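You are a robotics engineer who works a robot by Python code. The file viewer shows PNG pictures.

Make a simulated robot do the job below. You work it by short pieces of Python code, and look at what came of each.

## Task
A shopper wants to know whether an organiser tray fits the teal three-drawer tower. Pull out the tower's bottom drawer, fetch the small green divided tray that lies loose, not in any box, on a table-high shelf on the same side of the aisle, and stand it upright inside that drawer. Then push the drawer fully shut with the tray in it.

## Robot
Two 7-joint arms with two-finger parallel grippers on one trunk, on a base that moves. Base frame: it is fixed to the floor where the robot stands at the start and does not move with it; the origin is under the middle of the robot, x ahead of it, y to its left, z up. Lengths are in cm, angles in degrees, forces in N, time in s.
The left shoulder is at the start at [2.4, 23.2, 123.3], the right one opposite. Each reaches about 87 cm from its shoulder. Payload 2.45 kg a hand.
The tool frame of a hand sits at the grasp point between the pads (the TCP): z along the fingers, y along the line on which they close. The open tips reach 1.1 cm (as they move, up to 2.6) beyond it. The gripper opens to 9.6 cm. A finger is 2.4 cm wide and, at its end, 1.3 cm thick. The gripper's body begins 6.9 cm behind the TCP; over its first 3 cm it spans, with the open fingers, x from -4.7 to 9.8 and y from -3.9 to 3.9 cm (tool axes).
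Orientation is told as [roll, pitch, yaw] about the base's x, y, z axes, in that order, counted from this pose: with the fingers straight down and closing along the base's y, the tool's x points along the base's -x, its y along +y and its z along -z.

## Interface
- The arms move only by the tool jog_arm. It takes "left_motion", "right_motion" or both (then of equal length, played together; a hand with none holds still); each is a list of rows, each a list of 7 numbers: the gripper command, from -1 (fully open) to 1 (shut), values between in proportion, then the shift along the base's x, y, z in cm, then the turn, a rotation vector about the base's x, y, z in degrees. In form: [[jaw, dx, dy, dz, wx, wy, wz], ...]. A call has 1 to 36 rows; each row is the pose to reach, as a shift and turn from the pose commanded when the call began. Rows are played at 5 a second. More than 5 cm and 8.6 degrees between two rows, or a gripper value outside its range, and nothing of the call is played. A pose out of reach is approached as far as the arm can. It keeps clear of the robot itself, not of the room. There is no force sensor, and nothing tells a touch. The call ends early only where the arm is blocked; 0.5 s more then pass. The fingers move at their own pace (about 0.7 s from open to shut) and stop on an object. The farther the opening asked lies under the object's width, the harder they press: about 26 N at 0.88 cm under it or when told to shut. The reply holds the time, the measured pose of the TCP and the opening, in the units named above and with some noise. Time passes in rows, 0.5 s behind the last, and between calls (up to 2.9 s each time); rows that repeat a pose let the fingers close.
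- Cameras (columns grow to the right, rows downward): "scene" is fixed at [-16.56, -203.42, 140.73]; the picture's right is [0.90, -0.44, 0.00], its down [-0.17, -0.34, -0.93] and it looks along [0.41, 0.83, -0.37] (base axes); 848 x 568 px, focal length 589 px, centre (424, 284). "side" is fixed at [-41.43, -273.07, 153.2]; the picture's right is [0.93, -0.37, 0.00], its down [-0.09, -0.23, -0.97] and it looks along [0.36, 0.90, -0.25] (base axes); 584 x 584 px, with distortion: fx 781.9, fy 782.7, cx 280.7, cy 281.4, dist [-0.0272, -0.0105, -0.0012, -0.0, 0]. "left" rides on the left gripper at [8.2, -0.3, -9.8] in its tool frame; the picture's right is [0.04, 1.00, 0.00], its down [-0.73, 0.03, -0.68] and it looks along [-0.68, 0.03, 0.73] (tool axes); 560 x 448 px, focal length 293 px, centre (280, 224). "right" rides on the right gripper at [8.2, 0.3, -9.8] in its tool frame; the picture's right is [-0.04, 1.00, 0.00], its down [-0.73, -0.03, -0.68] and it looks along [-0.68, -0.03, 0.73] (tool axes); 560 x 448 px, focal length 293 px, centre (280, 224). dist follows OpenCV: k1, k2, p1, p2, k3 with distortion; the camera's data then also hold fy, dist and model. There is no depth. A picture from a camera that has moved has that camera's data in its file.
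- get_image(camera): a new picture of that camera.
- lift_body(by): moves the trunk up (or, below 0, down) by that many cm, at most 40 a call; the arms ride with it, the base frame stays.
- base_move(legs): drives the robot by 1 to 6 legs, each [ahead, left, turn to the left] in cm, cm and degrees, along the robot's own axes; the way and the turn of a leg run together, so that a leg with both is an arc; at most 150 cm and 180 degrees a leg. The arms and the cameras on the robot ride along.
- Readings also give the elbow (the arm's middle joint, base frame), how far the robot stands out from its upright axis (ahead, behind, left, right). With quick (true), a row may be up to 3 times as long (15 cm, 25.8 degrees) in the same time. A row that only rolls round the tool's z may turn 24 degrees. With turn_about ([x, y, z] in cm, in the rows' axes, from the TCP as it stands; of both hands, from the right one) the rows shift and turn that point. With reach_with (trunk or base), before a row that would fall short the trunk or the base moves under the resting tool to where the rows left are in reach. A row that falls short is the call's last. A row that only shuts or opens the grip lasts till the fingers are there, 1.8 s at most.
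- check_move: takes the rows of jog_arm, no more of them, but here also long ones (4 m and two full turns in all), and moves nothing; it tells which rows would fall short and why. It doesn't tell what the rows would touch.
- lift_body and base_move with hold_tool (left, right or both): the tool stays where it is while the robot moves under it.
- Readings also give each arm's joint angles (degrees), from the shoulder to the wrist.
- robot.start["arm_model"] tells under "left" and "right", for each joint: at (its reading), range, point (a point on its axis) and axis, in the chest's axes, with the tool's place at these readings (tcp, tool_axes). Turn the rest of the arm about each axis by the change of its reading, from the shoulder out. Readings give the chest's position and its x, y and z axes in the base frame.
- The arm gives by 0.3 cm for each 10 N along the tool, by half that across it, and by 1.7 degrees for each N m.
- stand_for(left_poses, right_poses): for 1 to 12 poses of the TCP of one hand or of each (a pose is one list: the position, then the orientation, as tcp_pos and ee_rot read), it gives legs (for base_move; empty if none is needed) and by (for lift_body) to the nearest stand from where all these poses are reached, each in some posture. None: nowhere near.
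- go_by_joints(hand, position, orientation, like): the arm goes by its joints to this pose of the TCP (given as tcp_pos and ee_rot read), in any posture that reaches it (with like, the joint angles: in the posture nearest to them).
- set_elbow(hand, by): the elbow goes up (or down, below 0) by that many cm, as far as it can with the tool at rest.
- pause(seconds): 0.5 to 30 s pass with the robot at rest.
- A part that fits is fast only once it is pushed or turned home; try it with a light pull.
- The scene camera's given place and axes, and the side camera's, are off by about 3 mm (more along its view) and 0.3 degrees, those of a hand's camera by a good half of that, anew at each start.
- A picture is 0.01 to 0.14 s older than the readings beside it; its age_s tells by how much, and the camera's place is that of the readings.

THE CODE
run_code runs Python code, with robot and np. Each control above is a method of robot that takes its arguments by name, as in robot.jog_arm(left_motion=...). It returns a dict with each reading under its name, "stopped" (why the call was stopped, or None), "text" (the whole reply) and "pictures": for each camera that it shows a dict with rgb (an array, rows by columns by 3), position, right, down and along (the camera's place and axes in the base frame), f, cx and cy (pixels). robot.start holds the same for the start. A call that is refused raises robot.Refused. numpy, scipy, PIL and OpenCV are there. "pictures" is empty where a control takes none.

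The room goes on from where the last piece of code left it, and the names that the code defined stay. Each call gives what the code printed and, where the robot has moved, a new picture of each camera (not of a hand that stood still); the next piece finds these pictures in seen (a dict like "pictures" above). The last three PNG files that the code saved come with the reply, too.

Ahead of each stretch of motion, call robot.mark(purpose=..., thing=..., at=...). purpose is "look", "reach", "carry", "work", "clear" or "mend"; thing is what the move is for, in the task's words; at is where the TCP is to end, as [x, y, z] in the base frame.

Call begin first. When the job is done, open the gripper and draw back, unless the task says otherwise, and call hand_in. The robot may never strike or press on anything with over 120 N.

Request:
begin()

```text
The code runs in /workdir/runs/start0.
clock: 0.0
left_tcp_pos: [51.58, 35.34, 136.23]
left_ee_rot: [0.0, -0.1, 0.1]
left_opening: 9.59
left_joint angles: [-35.4, 146.0, 48.9, 59.2, 128.8, -107.0, 15.1]
left_elbow: [21.56, 40.8, 145.85]
right_tcp_pos: [30.85, -5.61, 142.26]
right_ee_rot: [0.0, 0.0, -0.2]
right_opening: 9.62
right_joint angles: [137.4, 21.6, -77.8, 88.3, -43.4, 115.1, -97.3]
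right_elbow: [24.69, -32.89, 147.59]
trunk travel left (down, up): [-40.0, 16.7]
robot x, y, heading: [-0.09, 0.51, 0.3]
stands out: [56.2, 27.6, 48.5, 40.1]
chest position: [0.85, 0.14, 123.27]
chest axes: [[0.9998, 0.0, -0.0222], [0.0, 1.0, -0.0014], [0.0222, 0.0014, 0.9998]]
at 0 s; pictures: scene, right, left, side
```

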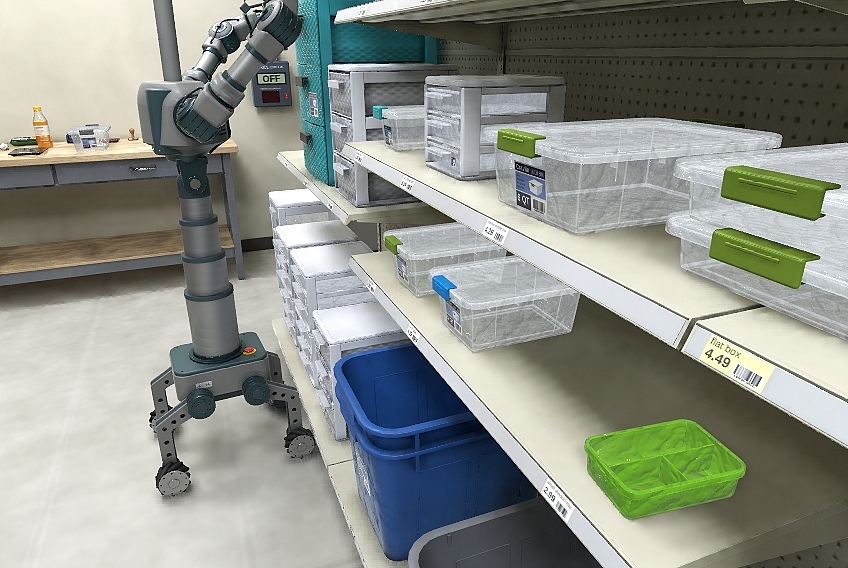

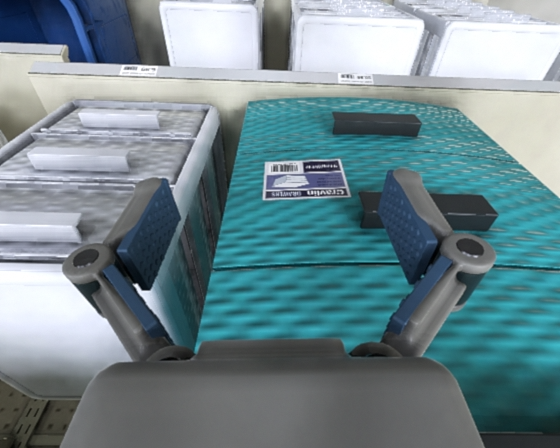

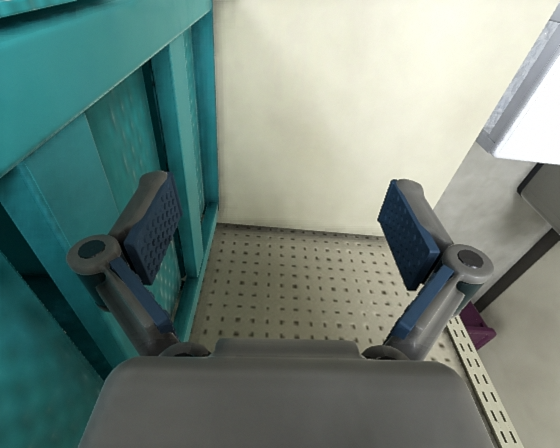

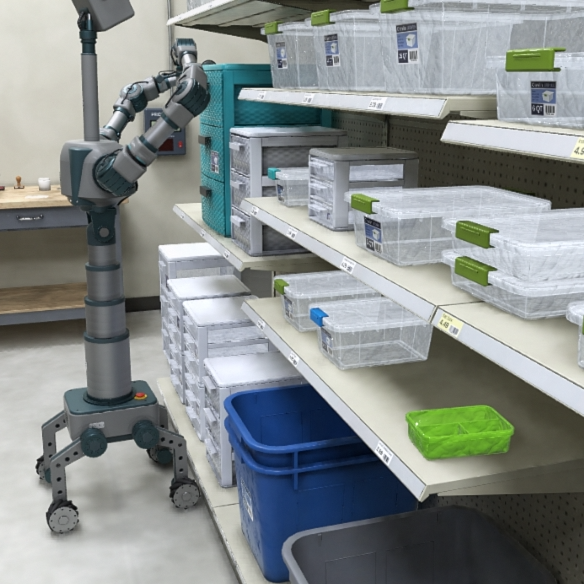

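```python
import numpy as np, cv2
from PIL import Image
s=robot.start
print(s.keys())
for k,v in s.items():
    if k not in('pictures','text'): print(k,v)
for c,p in s['pictures'].items():
    print(c,{k:(v if k!='rgb' else v.shape) for k,v in p.items()})
print([m for m in dir(robot) if not m.startswith('_')])
def save(p,name,box=None,sc=2):
    im=Image.fromarray(p['rgb'])
    if box: im=im.crop(box)
    im=im.resize((int(im.width*sc),int(im.height*sc)),Image.LANCZOS)
    im.save(name)
P0=s['pictures']
save(P0['scene'],'a.png',None,2)
save(P0['side'],'b.png',None,2.5)
save(P0['right'],'c.png',None,2.5)
```

```text
dict_keys(['stopped', 'text', 'clock', 'left_tcp_pos', 'left_ee_rot', 'left_opening', 'left_joint angles', 'left_elbow', 'right_tcp_pos', 'right_ee_rot', 'right_opening', 'right_joint angles', 'right_elbow', 'trunk travel left (down, up)', 'robot x, y, heading', 'stands out', 'chest position', 'chest axes', 'pictures', 'arm_model'])
stopped None
clock 0.0
left_tcp_pos [51.58, 35.34, 136.23]
left_ee_rot [0.0, -0.1, 0.1]
left_opening 9.59
left_joint angles [-35.4, 146.0, 48.9, 59.2, 128.8, -107.0, 15.1]
left_elbow [21.56, 40.8, 145.85]
right_tcp_pos [30.85, -5.61, 142.26]
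right_ee_rot [0.0, 0.0, -0.2]
right_opening 9.62
right_joint angles [137.4, 21.6, -77.8, 88.3, -43.4, 115.1, -97.3]
right_elbow [24.69, -32.89, 147.59]
trunk travel left (down, up) [-40.0, 16.7]
robot x, y, heading [-0.09, 0.51, 0.3]
stands out [56.2, 27.6, 48.5, 40.1]
chest position [0.85, 0.14, 123.27]
chest axes [[0.9998, 0.0, -0.0222], [0.0, 1.0, -0.0014], [0.0222, 0.0014, 0.9998]]
arm_model {'left': {'at': [-35.44, 146.0, 48.86, 59.2, 128.79, -107.04, 15.15], 'range': [[-66.0, 170.0], [-23.0, 147.0], [-147.0, 147.0], [2.0, 144.0], [-164.0, 164.0], [-115.0, 115.0], [-172.0, 172.0]], 'point': [[1.56, 15.97, 0.14], [1.56, 23.07, 0.15], [6.49, 28.82, 7.13], [20.35, 40.33, 23.31], [29.67, 40.22, 28.34], [49.38, 34.83, 35.14], [49.52, 34.84, 29.64]], 'axis': [[0.0, -1.0, -0.0014], [0.8168, 0.0008, -0.577], [-0.4783, -0.5582, -0.6779], [0.4029, 0.5464, -0.7342], [-0.9152, 0.2504, -0.3158], [-0.2612, -0.9653, -0.0084], [-0.0253, -0.0019, 0.9997]], 'slides': [False, False, False, False, False, False, False], 'tcp': [49.9, 34.87, 14.49], 'tool_axes': [[-0.9997, 0.0, -0.0253], [-0.0001, 1.0, 0.0019], [0.0253, 0.0019, -0.9997]]}, 'right': {'at': [137.38, 21.61, -77.78, 88.31, -43.36, 115.1, -97.33], 'range': [[-66.0, 170.0], [-23.0, 147.0], [-147.0, 147.0], [2.0, 144.0], [-164.0, 164.0], [-115.0, 115.0], [-172.0, 172.0]], 'point': [[1.56, -16.31, 0.1], [1.56, -23.41, 0.09], [8.02, -27.21, 7.15], [23.35, -33.31, 24.87], [26.31, -25.43, 31.28], [28.58, -6.11, 40.54], [28.72, -6.09, 35.04]], 'axis': [[0.0, -1.0, -0.0014], [0.7383, 0.0009, -0.6745], [0.6271, -0.3692, 0.6859], [-0.7741, -0.1976, 0.6015], [0.105, 0.8968, 0.4297], [-0.9914, 0.1281, -0.0251], [0.0257, 0.003, -0.9997]], 'slides': [False, False, False, False, False, False, False], 'tcp': [29.11, -6.04, 19.88], 'tool_axes':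 [[-0.9997, 0.0004, -0.0257], [0.0003, 1.0, 0.003], [0.0257, 0.003, -0.9997]]}}
scene {'position': array([ -16.56, -203.42,  140.73]), 'right': array([ 0.8963, -0.4435,  0.    ]), 'down': array([-0.1662, -0.336 , -0.9271]), 'along': array([ 0.4111,  0.831 , -0.3748]), 'f': 588.9, 'cx': 424.0, 'cy': 284.0, 'age_s': 0.068, 'rgb': (568, 848, 3)}
right {'position': array([ 22.85,  -5.36, 151.94]), 'right': array([0.0401, 0.9992, 0.0011]), 'down': array([ 0.7329, -0.0301,  0.6797]), 'along': array([ 0.6792, -0.0265, -0.7335]), 'f': 292.8, 'cx': 280.0, 'cy': 224.0, 'age_s': 0.031, 'rgb': (448, 560, 3)}
left {'position': array([ 43.29,  34.94, 146.09]), 'right': array([-0.0416,  0.9991, -0.    ]), 'down': array([0.7336, 0.0305, 0.6789]), 'along': array([ 0.6784,  0.0282, -0.7342]), 'f': 292.8, 'cx': 280.0, 'cy': 224.0, 'age_s': 0.05, 'rgb': (448, 560, 3)}
side {'position': array([ -41.43, -273.07,  153.2 ]), 'right': array([ 0.9282, -0.372 ,  0.    ]), 'down': array([-0.0935, -0.2334, -0.9679]), 'along': array([ 0.3601,  0.8984, -0.2514]), 'f': 781.9, 'cx': 280.7, 'cy': 281.4, 'fy': 782.7, 'dist': array([-0.0272, -0.0105, -0.0012, -0.    ,  0.    ]), 'model': 'radial', 'age_s': 0.048, 'rgb': (584, 584, 3)}
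['Refused', 'start']
at 0 s; pictures: a.png, b.png, c.png
```

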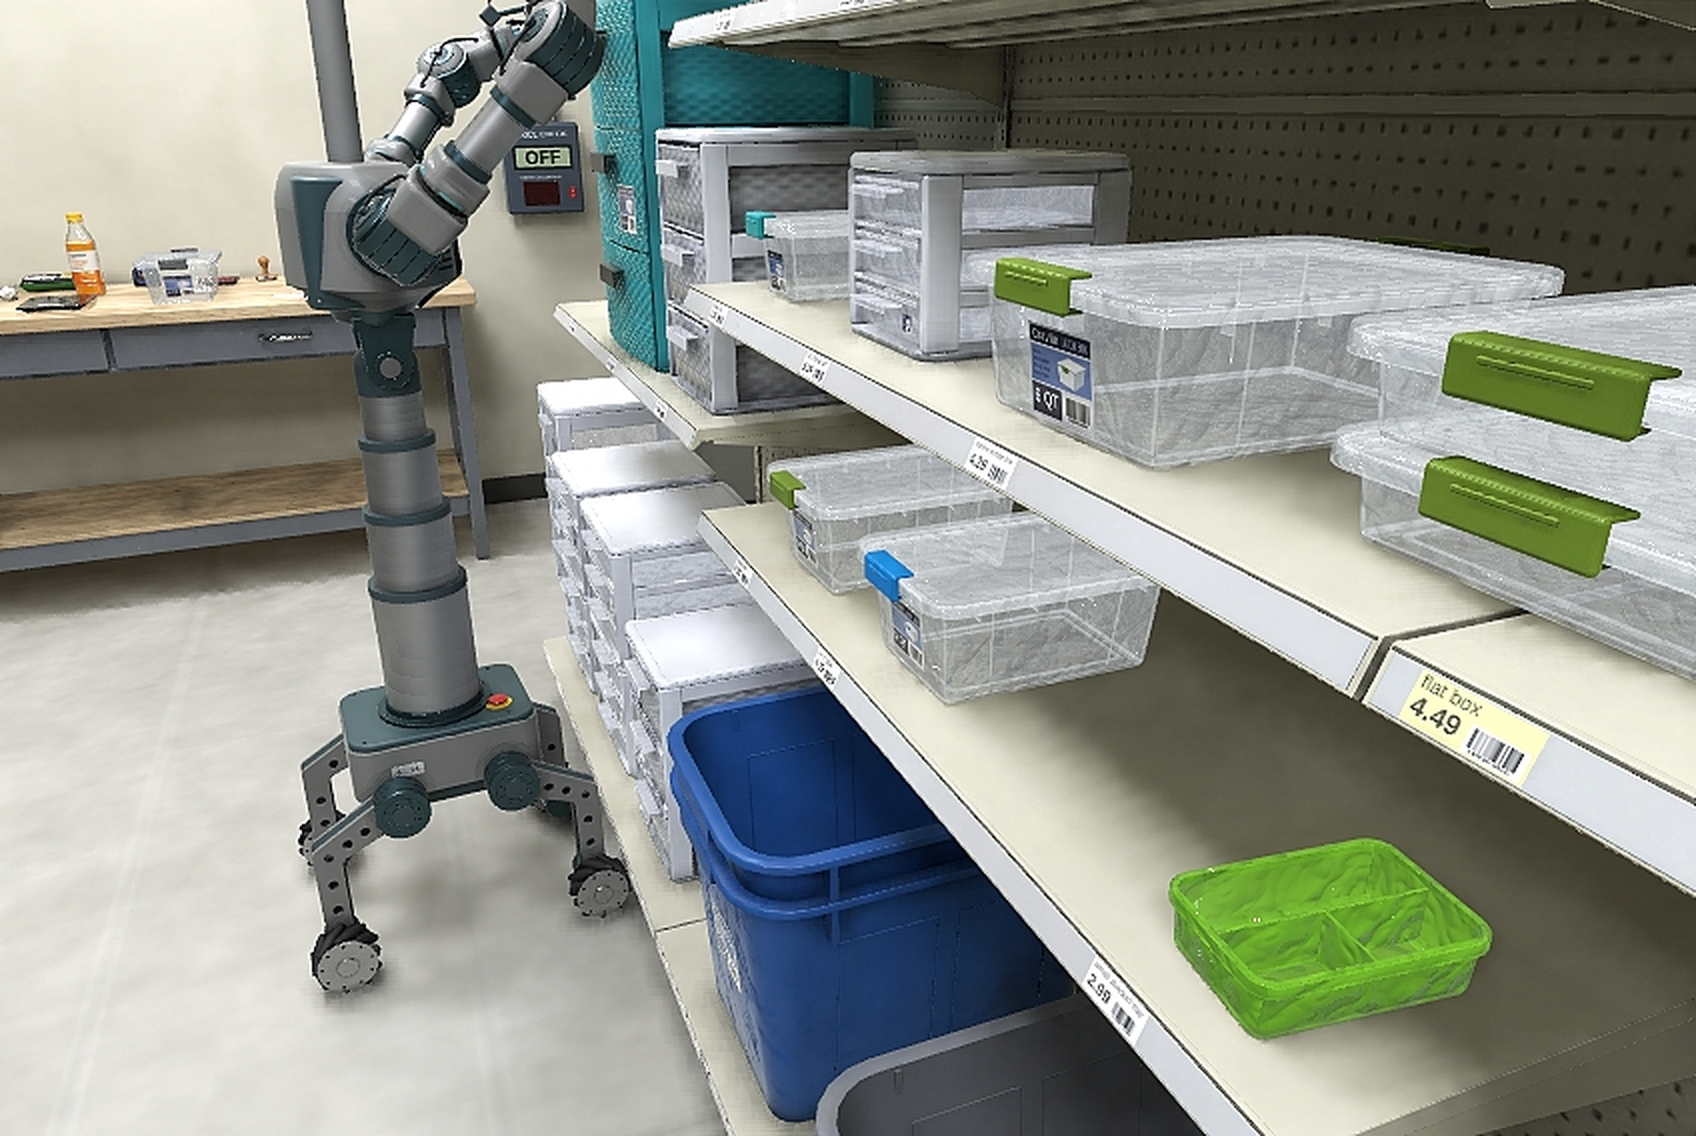

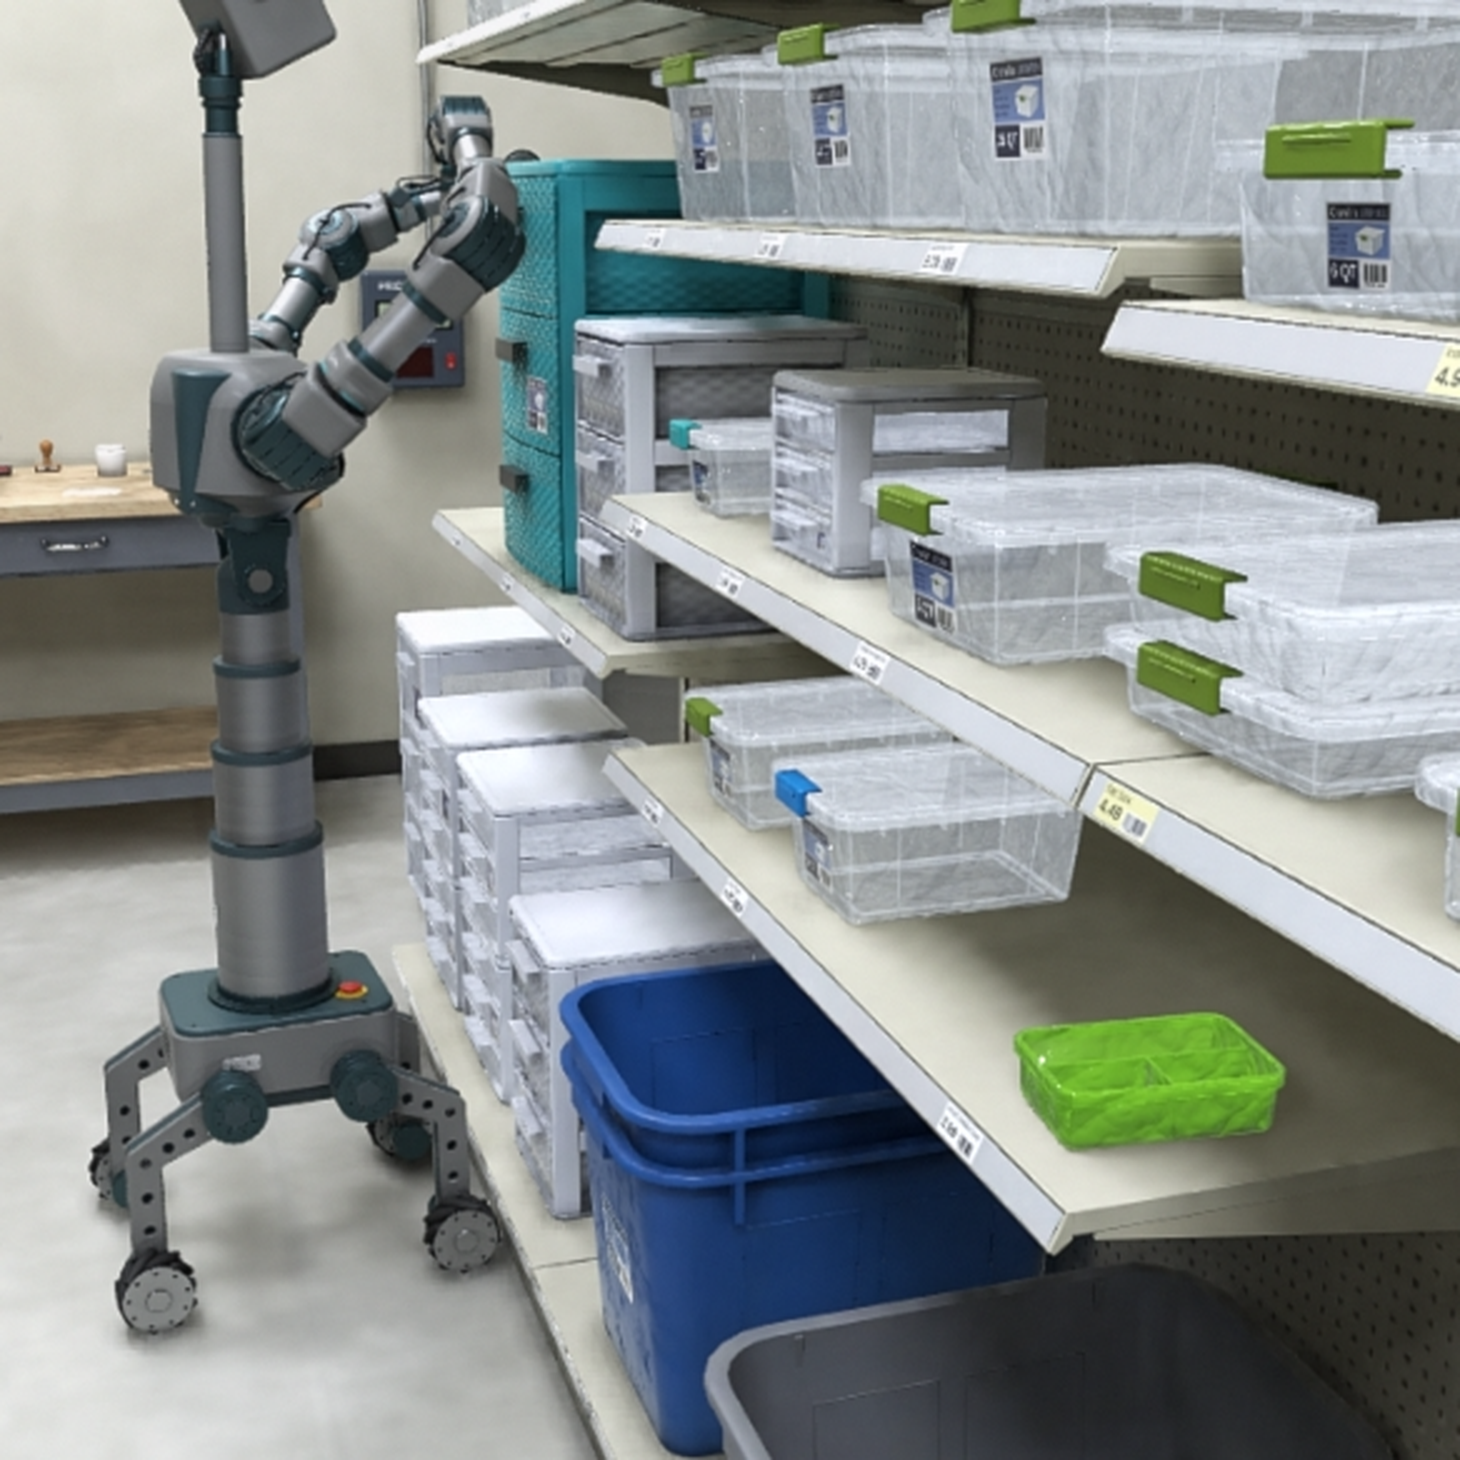

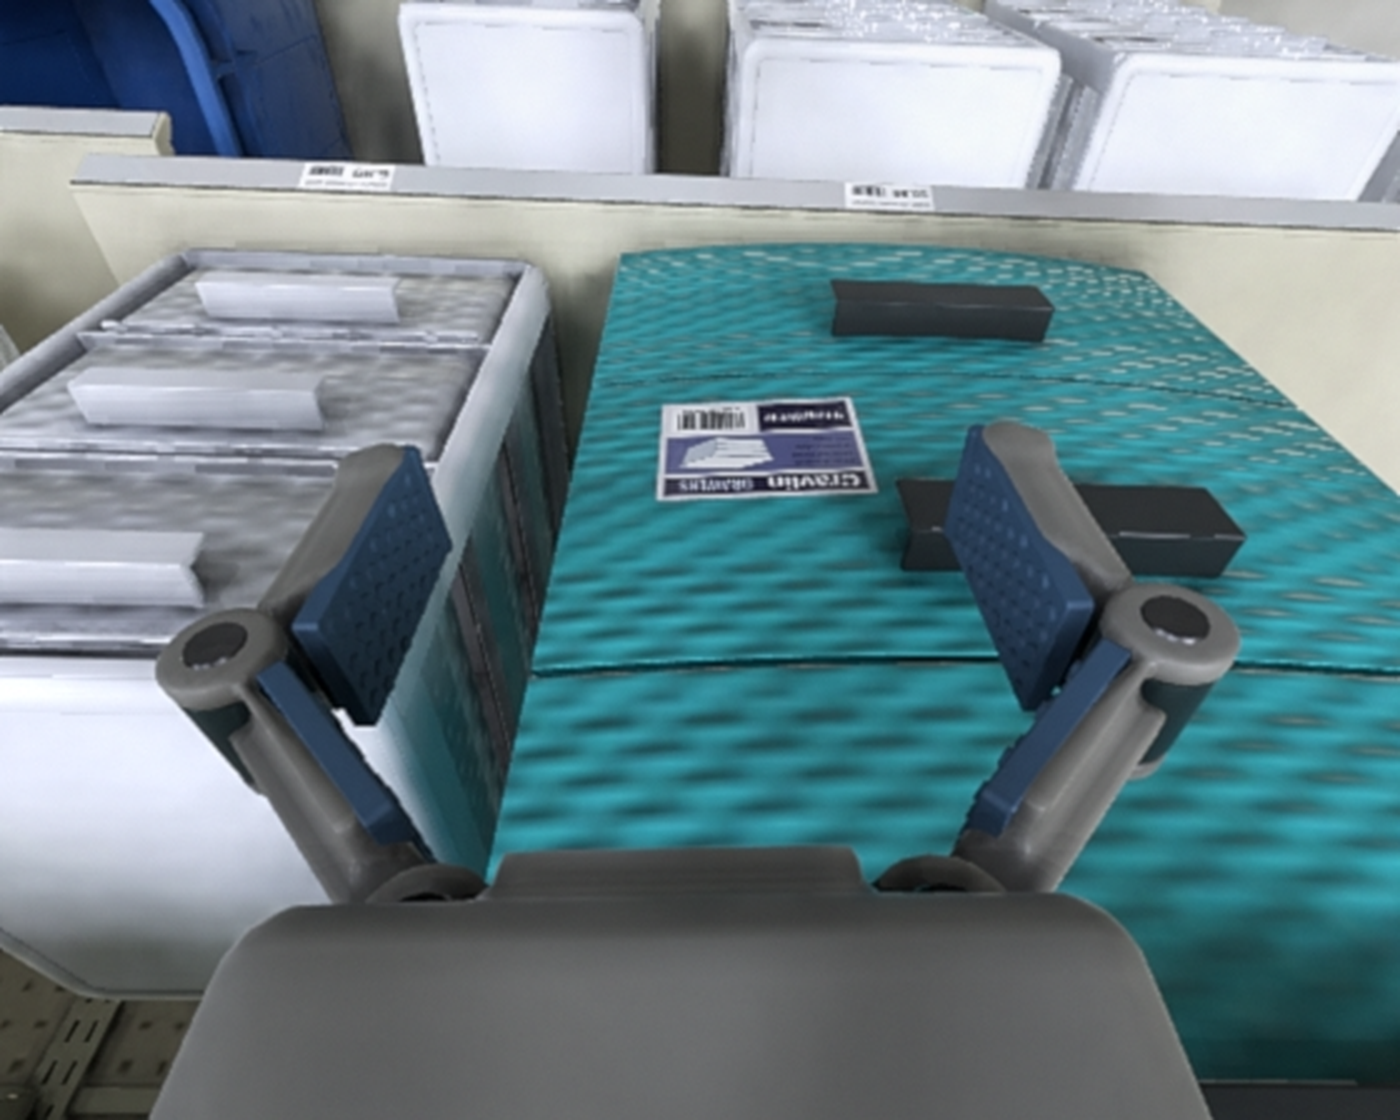

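```python
from PIL import ImageDraw
from scipy.spatial.transform import Rotation as Rot
def ray(p,u,v):
    if 'dist' in p and p.get('dist') is not None:
        K=np.array([[p['f'],0,p['cx']],[0,p.get('fy',p['f']),p['cy']],[0,0,1]])
        xy=cv2.undistortPoints(np.array([[[u,v]]],float),K,np.array(p['dist']))[0,0]
    else: xy=((u-p['cx'])/p['f'],(v-p['cy'])/p['f'])
    d=np.array(p['right'])*xy[0]+np.array(p['down'])*xy[1]+np.array(p['along'])
    return np.array(p['position'],float),d/np.linalg.norm(d)
def proj(p,X):
    X=np.atleast_2d(np.array(X,float))-p['position']
    c=np.stack([X@p['right'],X@p['down'],X@p['along']],1)
    if 'dist' in p and p.get('dist') is not None:
        K=np.array([[p['f'],0,p['cx']],[0,p.get('fy',p['f']),p['cy']],[0,0,1]])
        return cv2.projectPoints(c,np.zeros(3),np.zeros(3),K,np.array(p['dist']))[0][:,0]
    return np.stack([p['cx']+p['f']*c[:,0]/c[:,2],p['cy']+p['f']*c[:,1]/c[:,2]],1)
def tri(*obs):
    A=np.zeros((3,3));b=np.zeros(3)
    for p,u,v in obs:
        o,d=ray(p,u,v);M=np.eye(3)-np.outer(d,d);A+=M;b+=M@o
    X=np.linalg.solve(A,b)
    return X.round(2),[np.round(proj(p,X)[0]-[u,v],1).tolist() for p,u,v in obs]
def hit(p,u,v,ax,val):
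    o,d=ray(p,u,v);t=(val-o[ax])/d[ax];return (o+t*d).round(2)
def crop(p,name,box,sc=6,step=10,pts=None,lines=None):
    im=Image.fromarray(p['rgb']).crop(box);im=im.resize((int(im.width*sc),int(im.height*sc)),Image.BICUBIC)
    d=ImageDraw.Draw(im)
    f=lambda u,v:((u+0.5-box[0])*sc,(v+0.5-box[1])*sc)
    for u in range((box[0]+step-1)//step*step,box[2],step):
        x=f(u,0)[0];d.line([(x,0),(x,8)],fill=(255,0,0));d.text((x+2,8),str(u),fill=(255,0,0))
        for v in range((box[1]+step-1)//step*step,box[3],step):
            x,y=f(u,v);d.ellipse([x-1,y-1,x+1,y+1],fill=(255,0,0))
    for v in range((box[1]+step-1)//step*step,box[3],step):
        y=f(0,v)[1];d.line([(0,y),(8,y)],fill=(255,0,0));d.text((10,y-4),str(v),fill=(255,0,0))
    if pts is not None:
        for u,v in proj(p,pts):
            x,y=f(u,v);d.ellipse([x-3,y-3,x+3,y+3],outline=(255,0,255))
    if lines is not None:
        for L in lines:
            d.line([f(u,v) for u,v in proj(p,L)],fill=(255,0,255))
    im.save(name)
crop(P0['scene'],'a.png',(270,0,420,230),5)
crop(P0['side'],'b.png',(165,50,290,280),5)
crop(P0['right'],'c.png',(230,60,560,290),4)
```

```text
at 0 s; pictures: a.png, b.png, c.png
```

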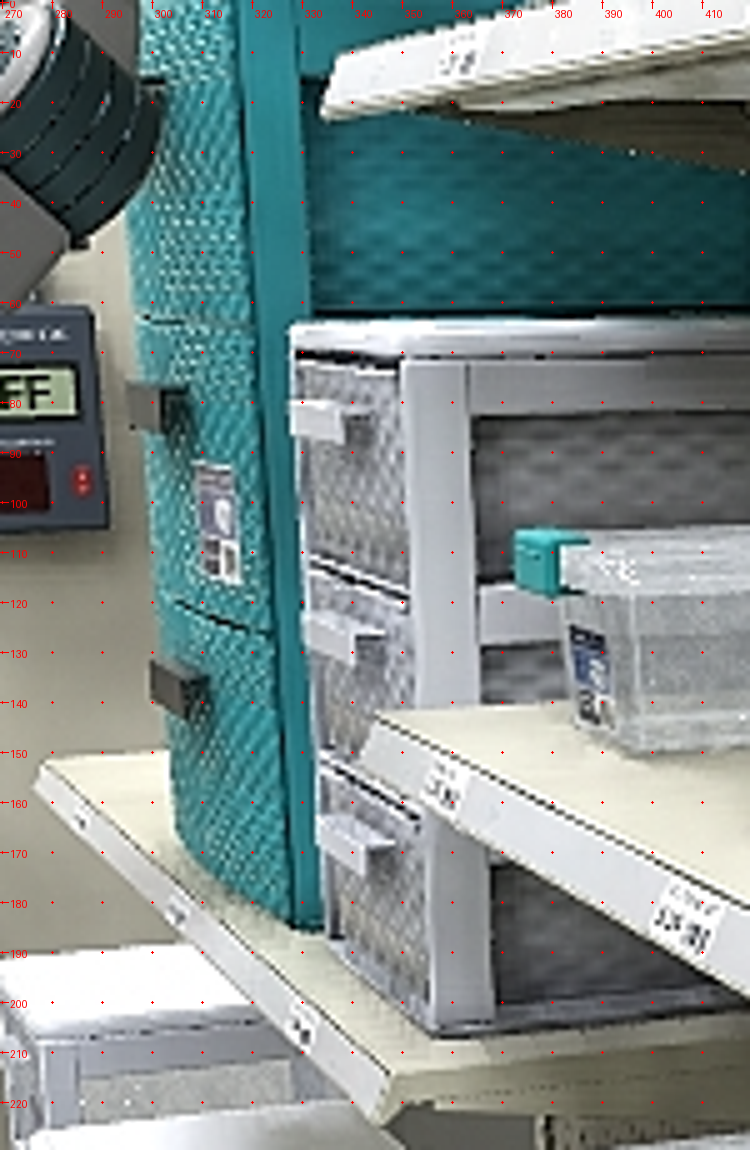

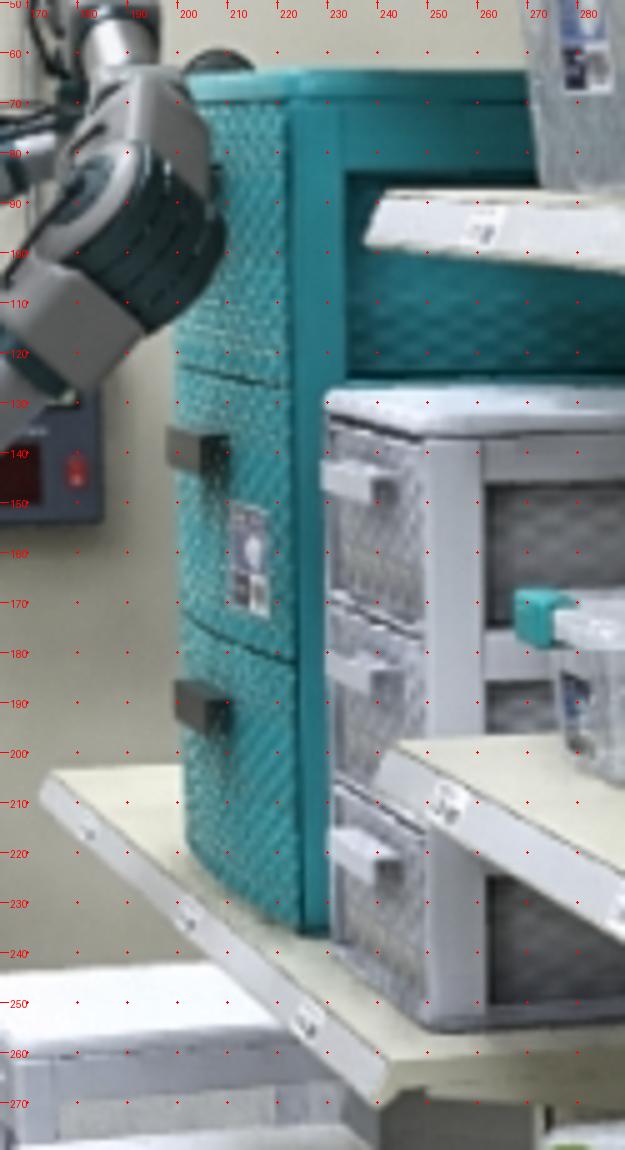

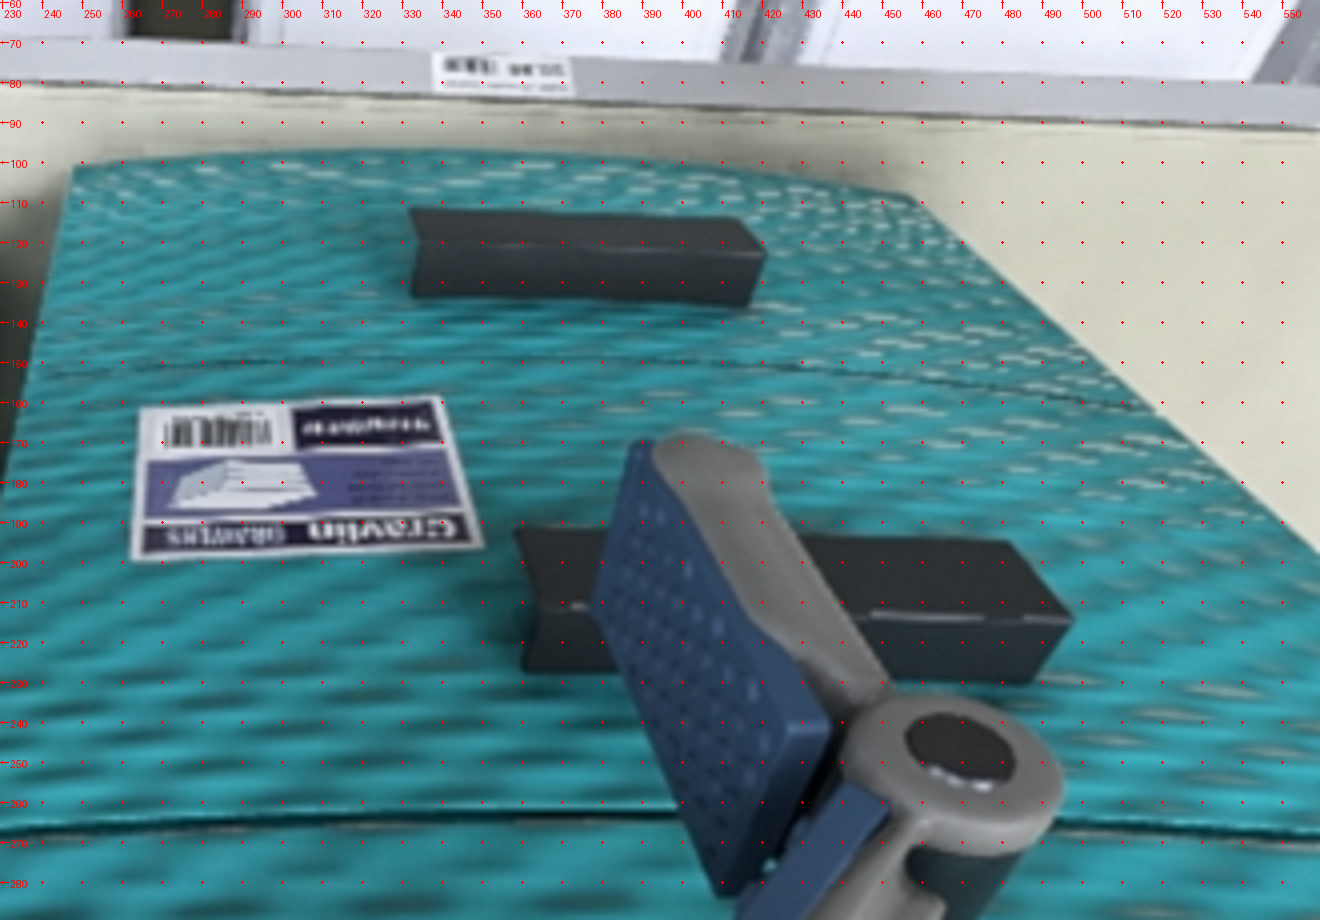

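```python
crop(P0['scene'],'a.png',(570,400,770,540),7)
crop(P0['side'],'b.png',(390,385,540,510),8)
```

```text
at 0 s; pictures: a.png, b.png
```

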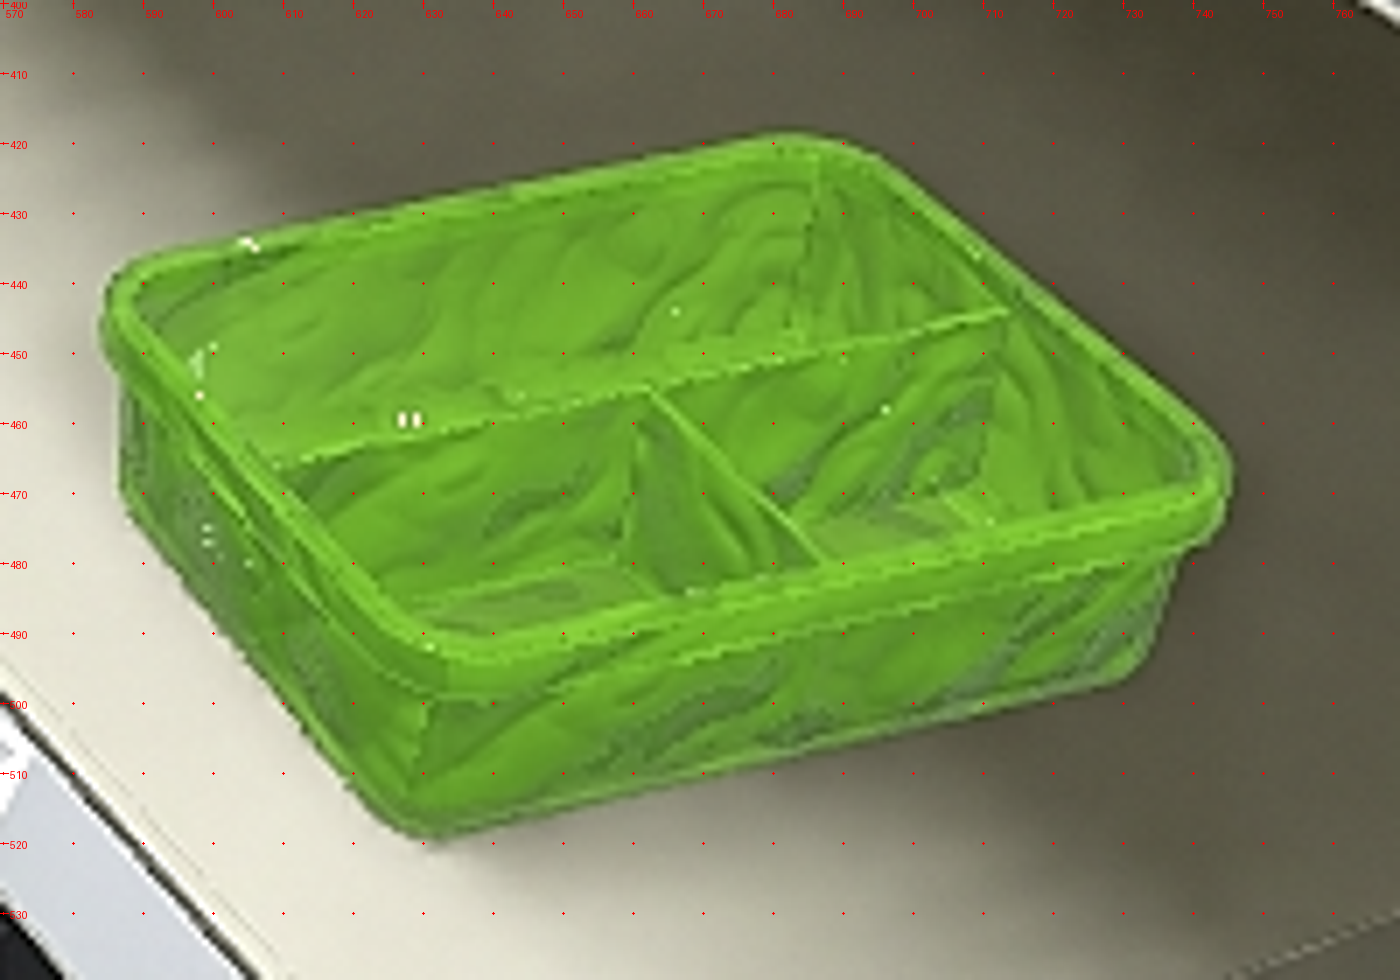

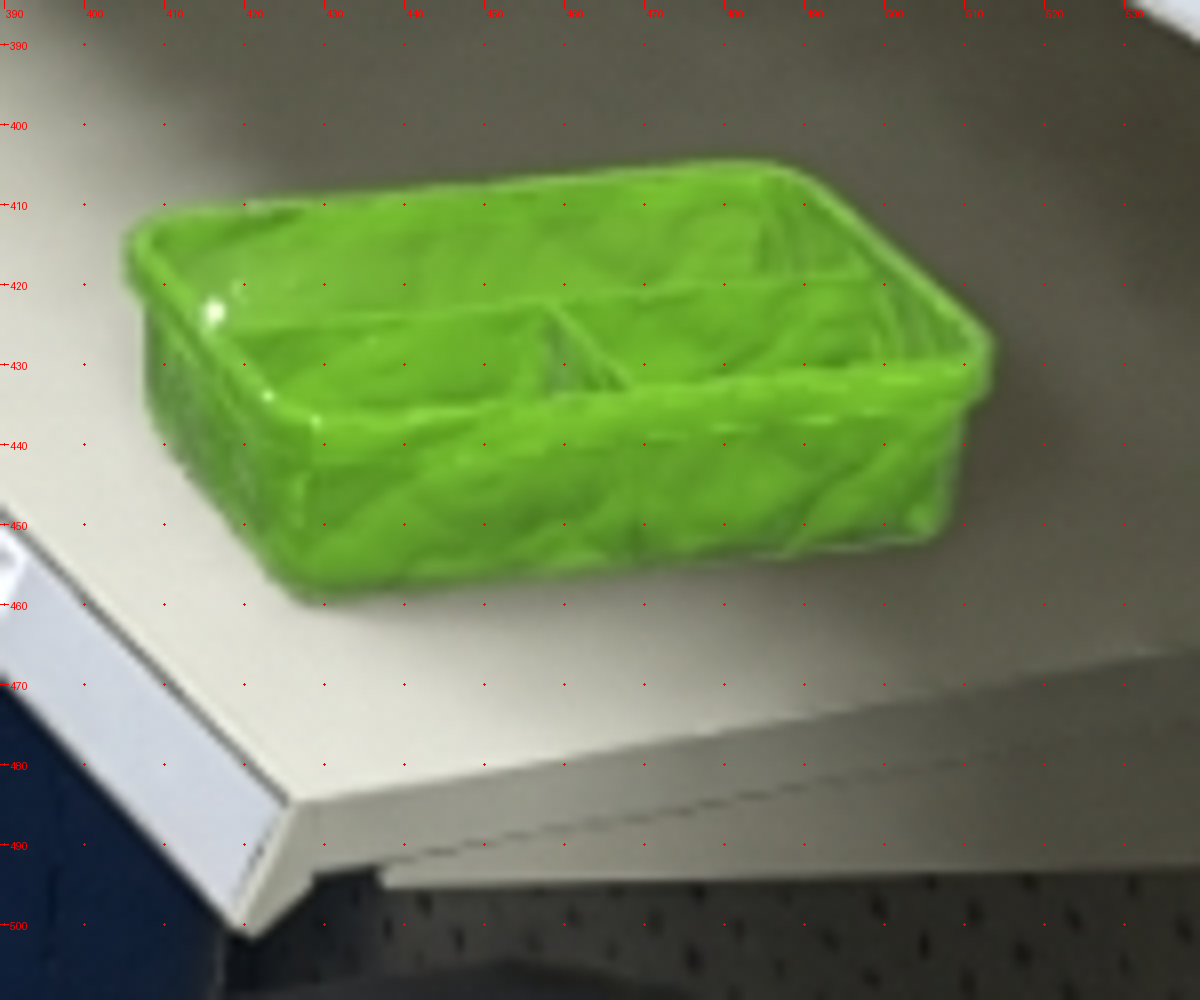

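```python
S,D,R0,L0=P0['scene'],P0['side'],P0['right'],P0['left']
print('h1 top front y-',tri((S,305.5,137),(D,205,190),(R0,334,121)))
print('h1 top front y+',tri((S,299.5,131.5),(D,199.5,185.5),(R0,421,123)))
print('h1 bot front y-',tri((S,305.5,143.5),(D,205,196.5),(R0,332,112)))
print('h1 bot front y+',tri((S,299.5,138),(D,199.5,191.5),(R0,414,114)))
print('h1 root y-',tri((S,311,136.5),(D,210.5,190),(R0,332,134)))
print('h2 top front y-',tri((S,301.5,79),(D,204,137.5),(R0,364,211)))
print('h2 top front y+',tri((S,295,76),(D,198,135),(R0,497,214)))
print('tower bottom y-',tri((S,328,185),(D,224.5,235.5),(R0,248,101.5)))
print('seam 1 y-',tri((S,324,126),(D,223.5,182),(R0,236.5,153.5)))
print('seam 2 y-',tri((S,320,65),(D,222.5,126.5),(R0,213,270)))
print('shelf tower corner near',tri((S,349,214),(D,243,262),(R0,29,73)))
print('shelf tower corner far',tri((S,279,151.5),(D,175,204)))
print('tray shelf corner far',tri((S,352,255.5),(D,244,302),(R0,63,53)))
print('upper shelf corner far',tri((S,345,142.5),(D,244,198)))
print('upper shelf corner near',tri((S,690,319),(D,436,305.5)))
print('tray T',tri((S,662,455),(D,458,422)))
print('tray div back',tri((S,713,444),(D,498,418.5)))
print('tray div front',tri((S,609,466),(D,417,426)))
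print('tray corner near front',tri((S,631,492),(D,427,437)))
print('tray bottom near front',tri((S,631,519),(D,428,459.5)))
```

```text
h1 top front y- (array([ 39.31,   1.55, 112.71]), [[0.5, -3.8], [1.3, 2.6], [1.3, -6.0]])
h1 top front y+ (array([ 40.39,  13.44, 112.89]), [[0.3, -3.0], [0.6, 2.3], [1.1, -3.2]])
h1 bot front y- (array([ 39.13,   1.53, 110.39]), [[0.5, -3.4], [1.0, 2.4], [1.1, -4.9]])
h1 bot front y+ (array([ 40.15,  13.15, 110.62]), [[0.4, -3.0], [0.3, 2.4], [0.8, -2.5]])
h1 root y- (array([ 41.26,   1.41, 112.7 ]), [[0.6, -3.5], [1.0, 2.4], [1.1, -5.3]])
h2 top front y- (array([ 39.33,   1.57, 131.74]), [[0.3, -4.1], [1.1, 2.3], [1.8, -8.1]])
h2 top front y+ (array([ 40.32,  13.45, 131.93]), [[0.4, -3.1], [0.6, 2.0], [1.9, -5.3]])
tower bottom y- (array([ 41.99, -11.81,  98.08]), [[-0.0, -3.2], [0.8, 2.6], [0.1, -1.9]])
seam 1 y- (array([ 41.84, -11.78, 117.31]), [[-0.1, -2.6], [0.4, 2.1], [0.2, -1.2]])
seam 2 y- (array([ 41.89, -11.65, 136.29]), [[0.1, -3.9], [0.4, 2.5], [1.1, -4.2]])
shelf tower corner near (array([ 36.08, -48.95,  97.33]), [[-0.5, -2.3], [1.0, 1.8], [-0.3, -1.3]])
shelf tower corner far (array([42.4 , 60.33, 98.68]), [[-0.7, -2.6], [0.5, 2.5]])
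tray shelf corner far (array([ 35.94, -49.79,  84.88]), [[-0.9, -1.1], [0.9, 1.0], [-0.1, -0.2]])
upper shelf corner far (array([ 29.43, -68.64, 120.31]), [[0.2, -3.0], [-0.2, 2.4]])
upper shelf corner near (array([  26.14, -171.1 ,  118.04]), [[0.4, -0.7], [-0.2, 0.4]])
tray T (array([  39.17, -160.84,   91.26]), [[0.1, -0.1], [-0.0, 0.1]])
tray div back (array([  47.34, -162.03,   91.06]), [[0.1, -0.1], [-0.0, 0.1]])
tray div front (array([  31.16, -159.6 ,   91.4 ]), [[-0.6, 0.4], [0.4, -0.3]])
tray corner near front (array([  30.24, -164.38,   91.45]), [[-0.2, 0.1], [0.1, -0.1]])
tray bottom near front (array([  30.78, -164.47,   87.06]), [[-1.1, 0.8], [0.7, -0.5]])
at 0 s; pictures: none, as the robot has not moved
```

```python
for uv in [(0,567),(0,450),(0,350),(0,300),(243,279)]:
    print(uv,hit(S,*uv,2,0))
for uv in [(0,583),(0,450),(0,350)]:
    print('side',uv,hit(D,*uv,2,0))
print('tower shelf edge',[hit(R0,u,v,2,97.7) for u,v in [(29,73),(230,80),(400,85),(559,91)]])
crop(S,'a.png',(330,120,600,380),5)
crop(D,'b.png',(225,180,465,400),6)
crop(R0,'c.png',(0,0,280,200),5)
```

```text
(0, 567) [-70.44 -33.78   0.  ]
(0, 450) [-78.74  30.11   0.  ]
(0, 350) [-90.89 123.68   0.  ]
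(0, 300) [-100.56  198.09    0.  ]
(243, 279) [ 36.   168.67   0.  ]
side (0, 583) [-44.53 -43.28   0.  ]
side (0, 450) [-39.87  53.1    0.  ]
side (0, 350) [-33.59 187.3    0.  ]
tower shelf edge [array([ 36.19, -48.73,  97.7 ]), array([ 38.69, -14.62,  97.7 ]), array([40.71, 15.05, 97.7 ]), array([42.88, 43.57, 97.7 ])]
at 0 s; pictures: a.png, b.png, c.png
```

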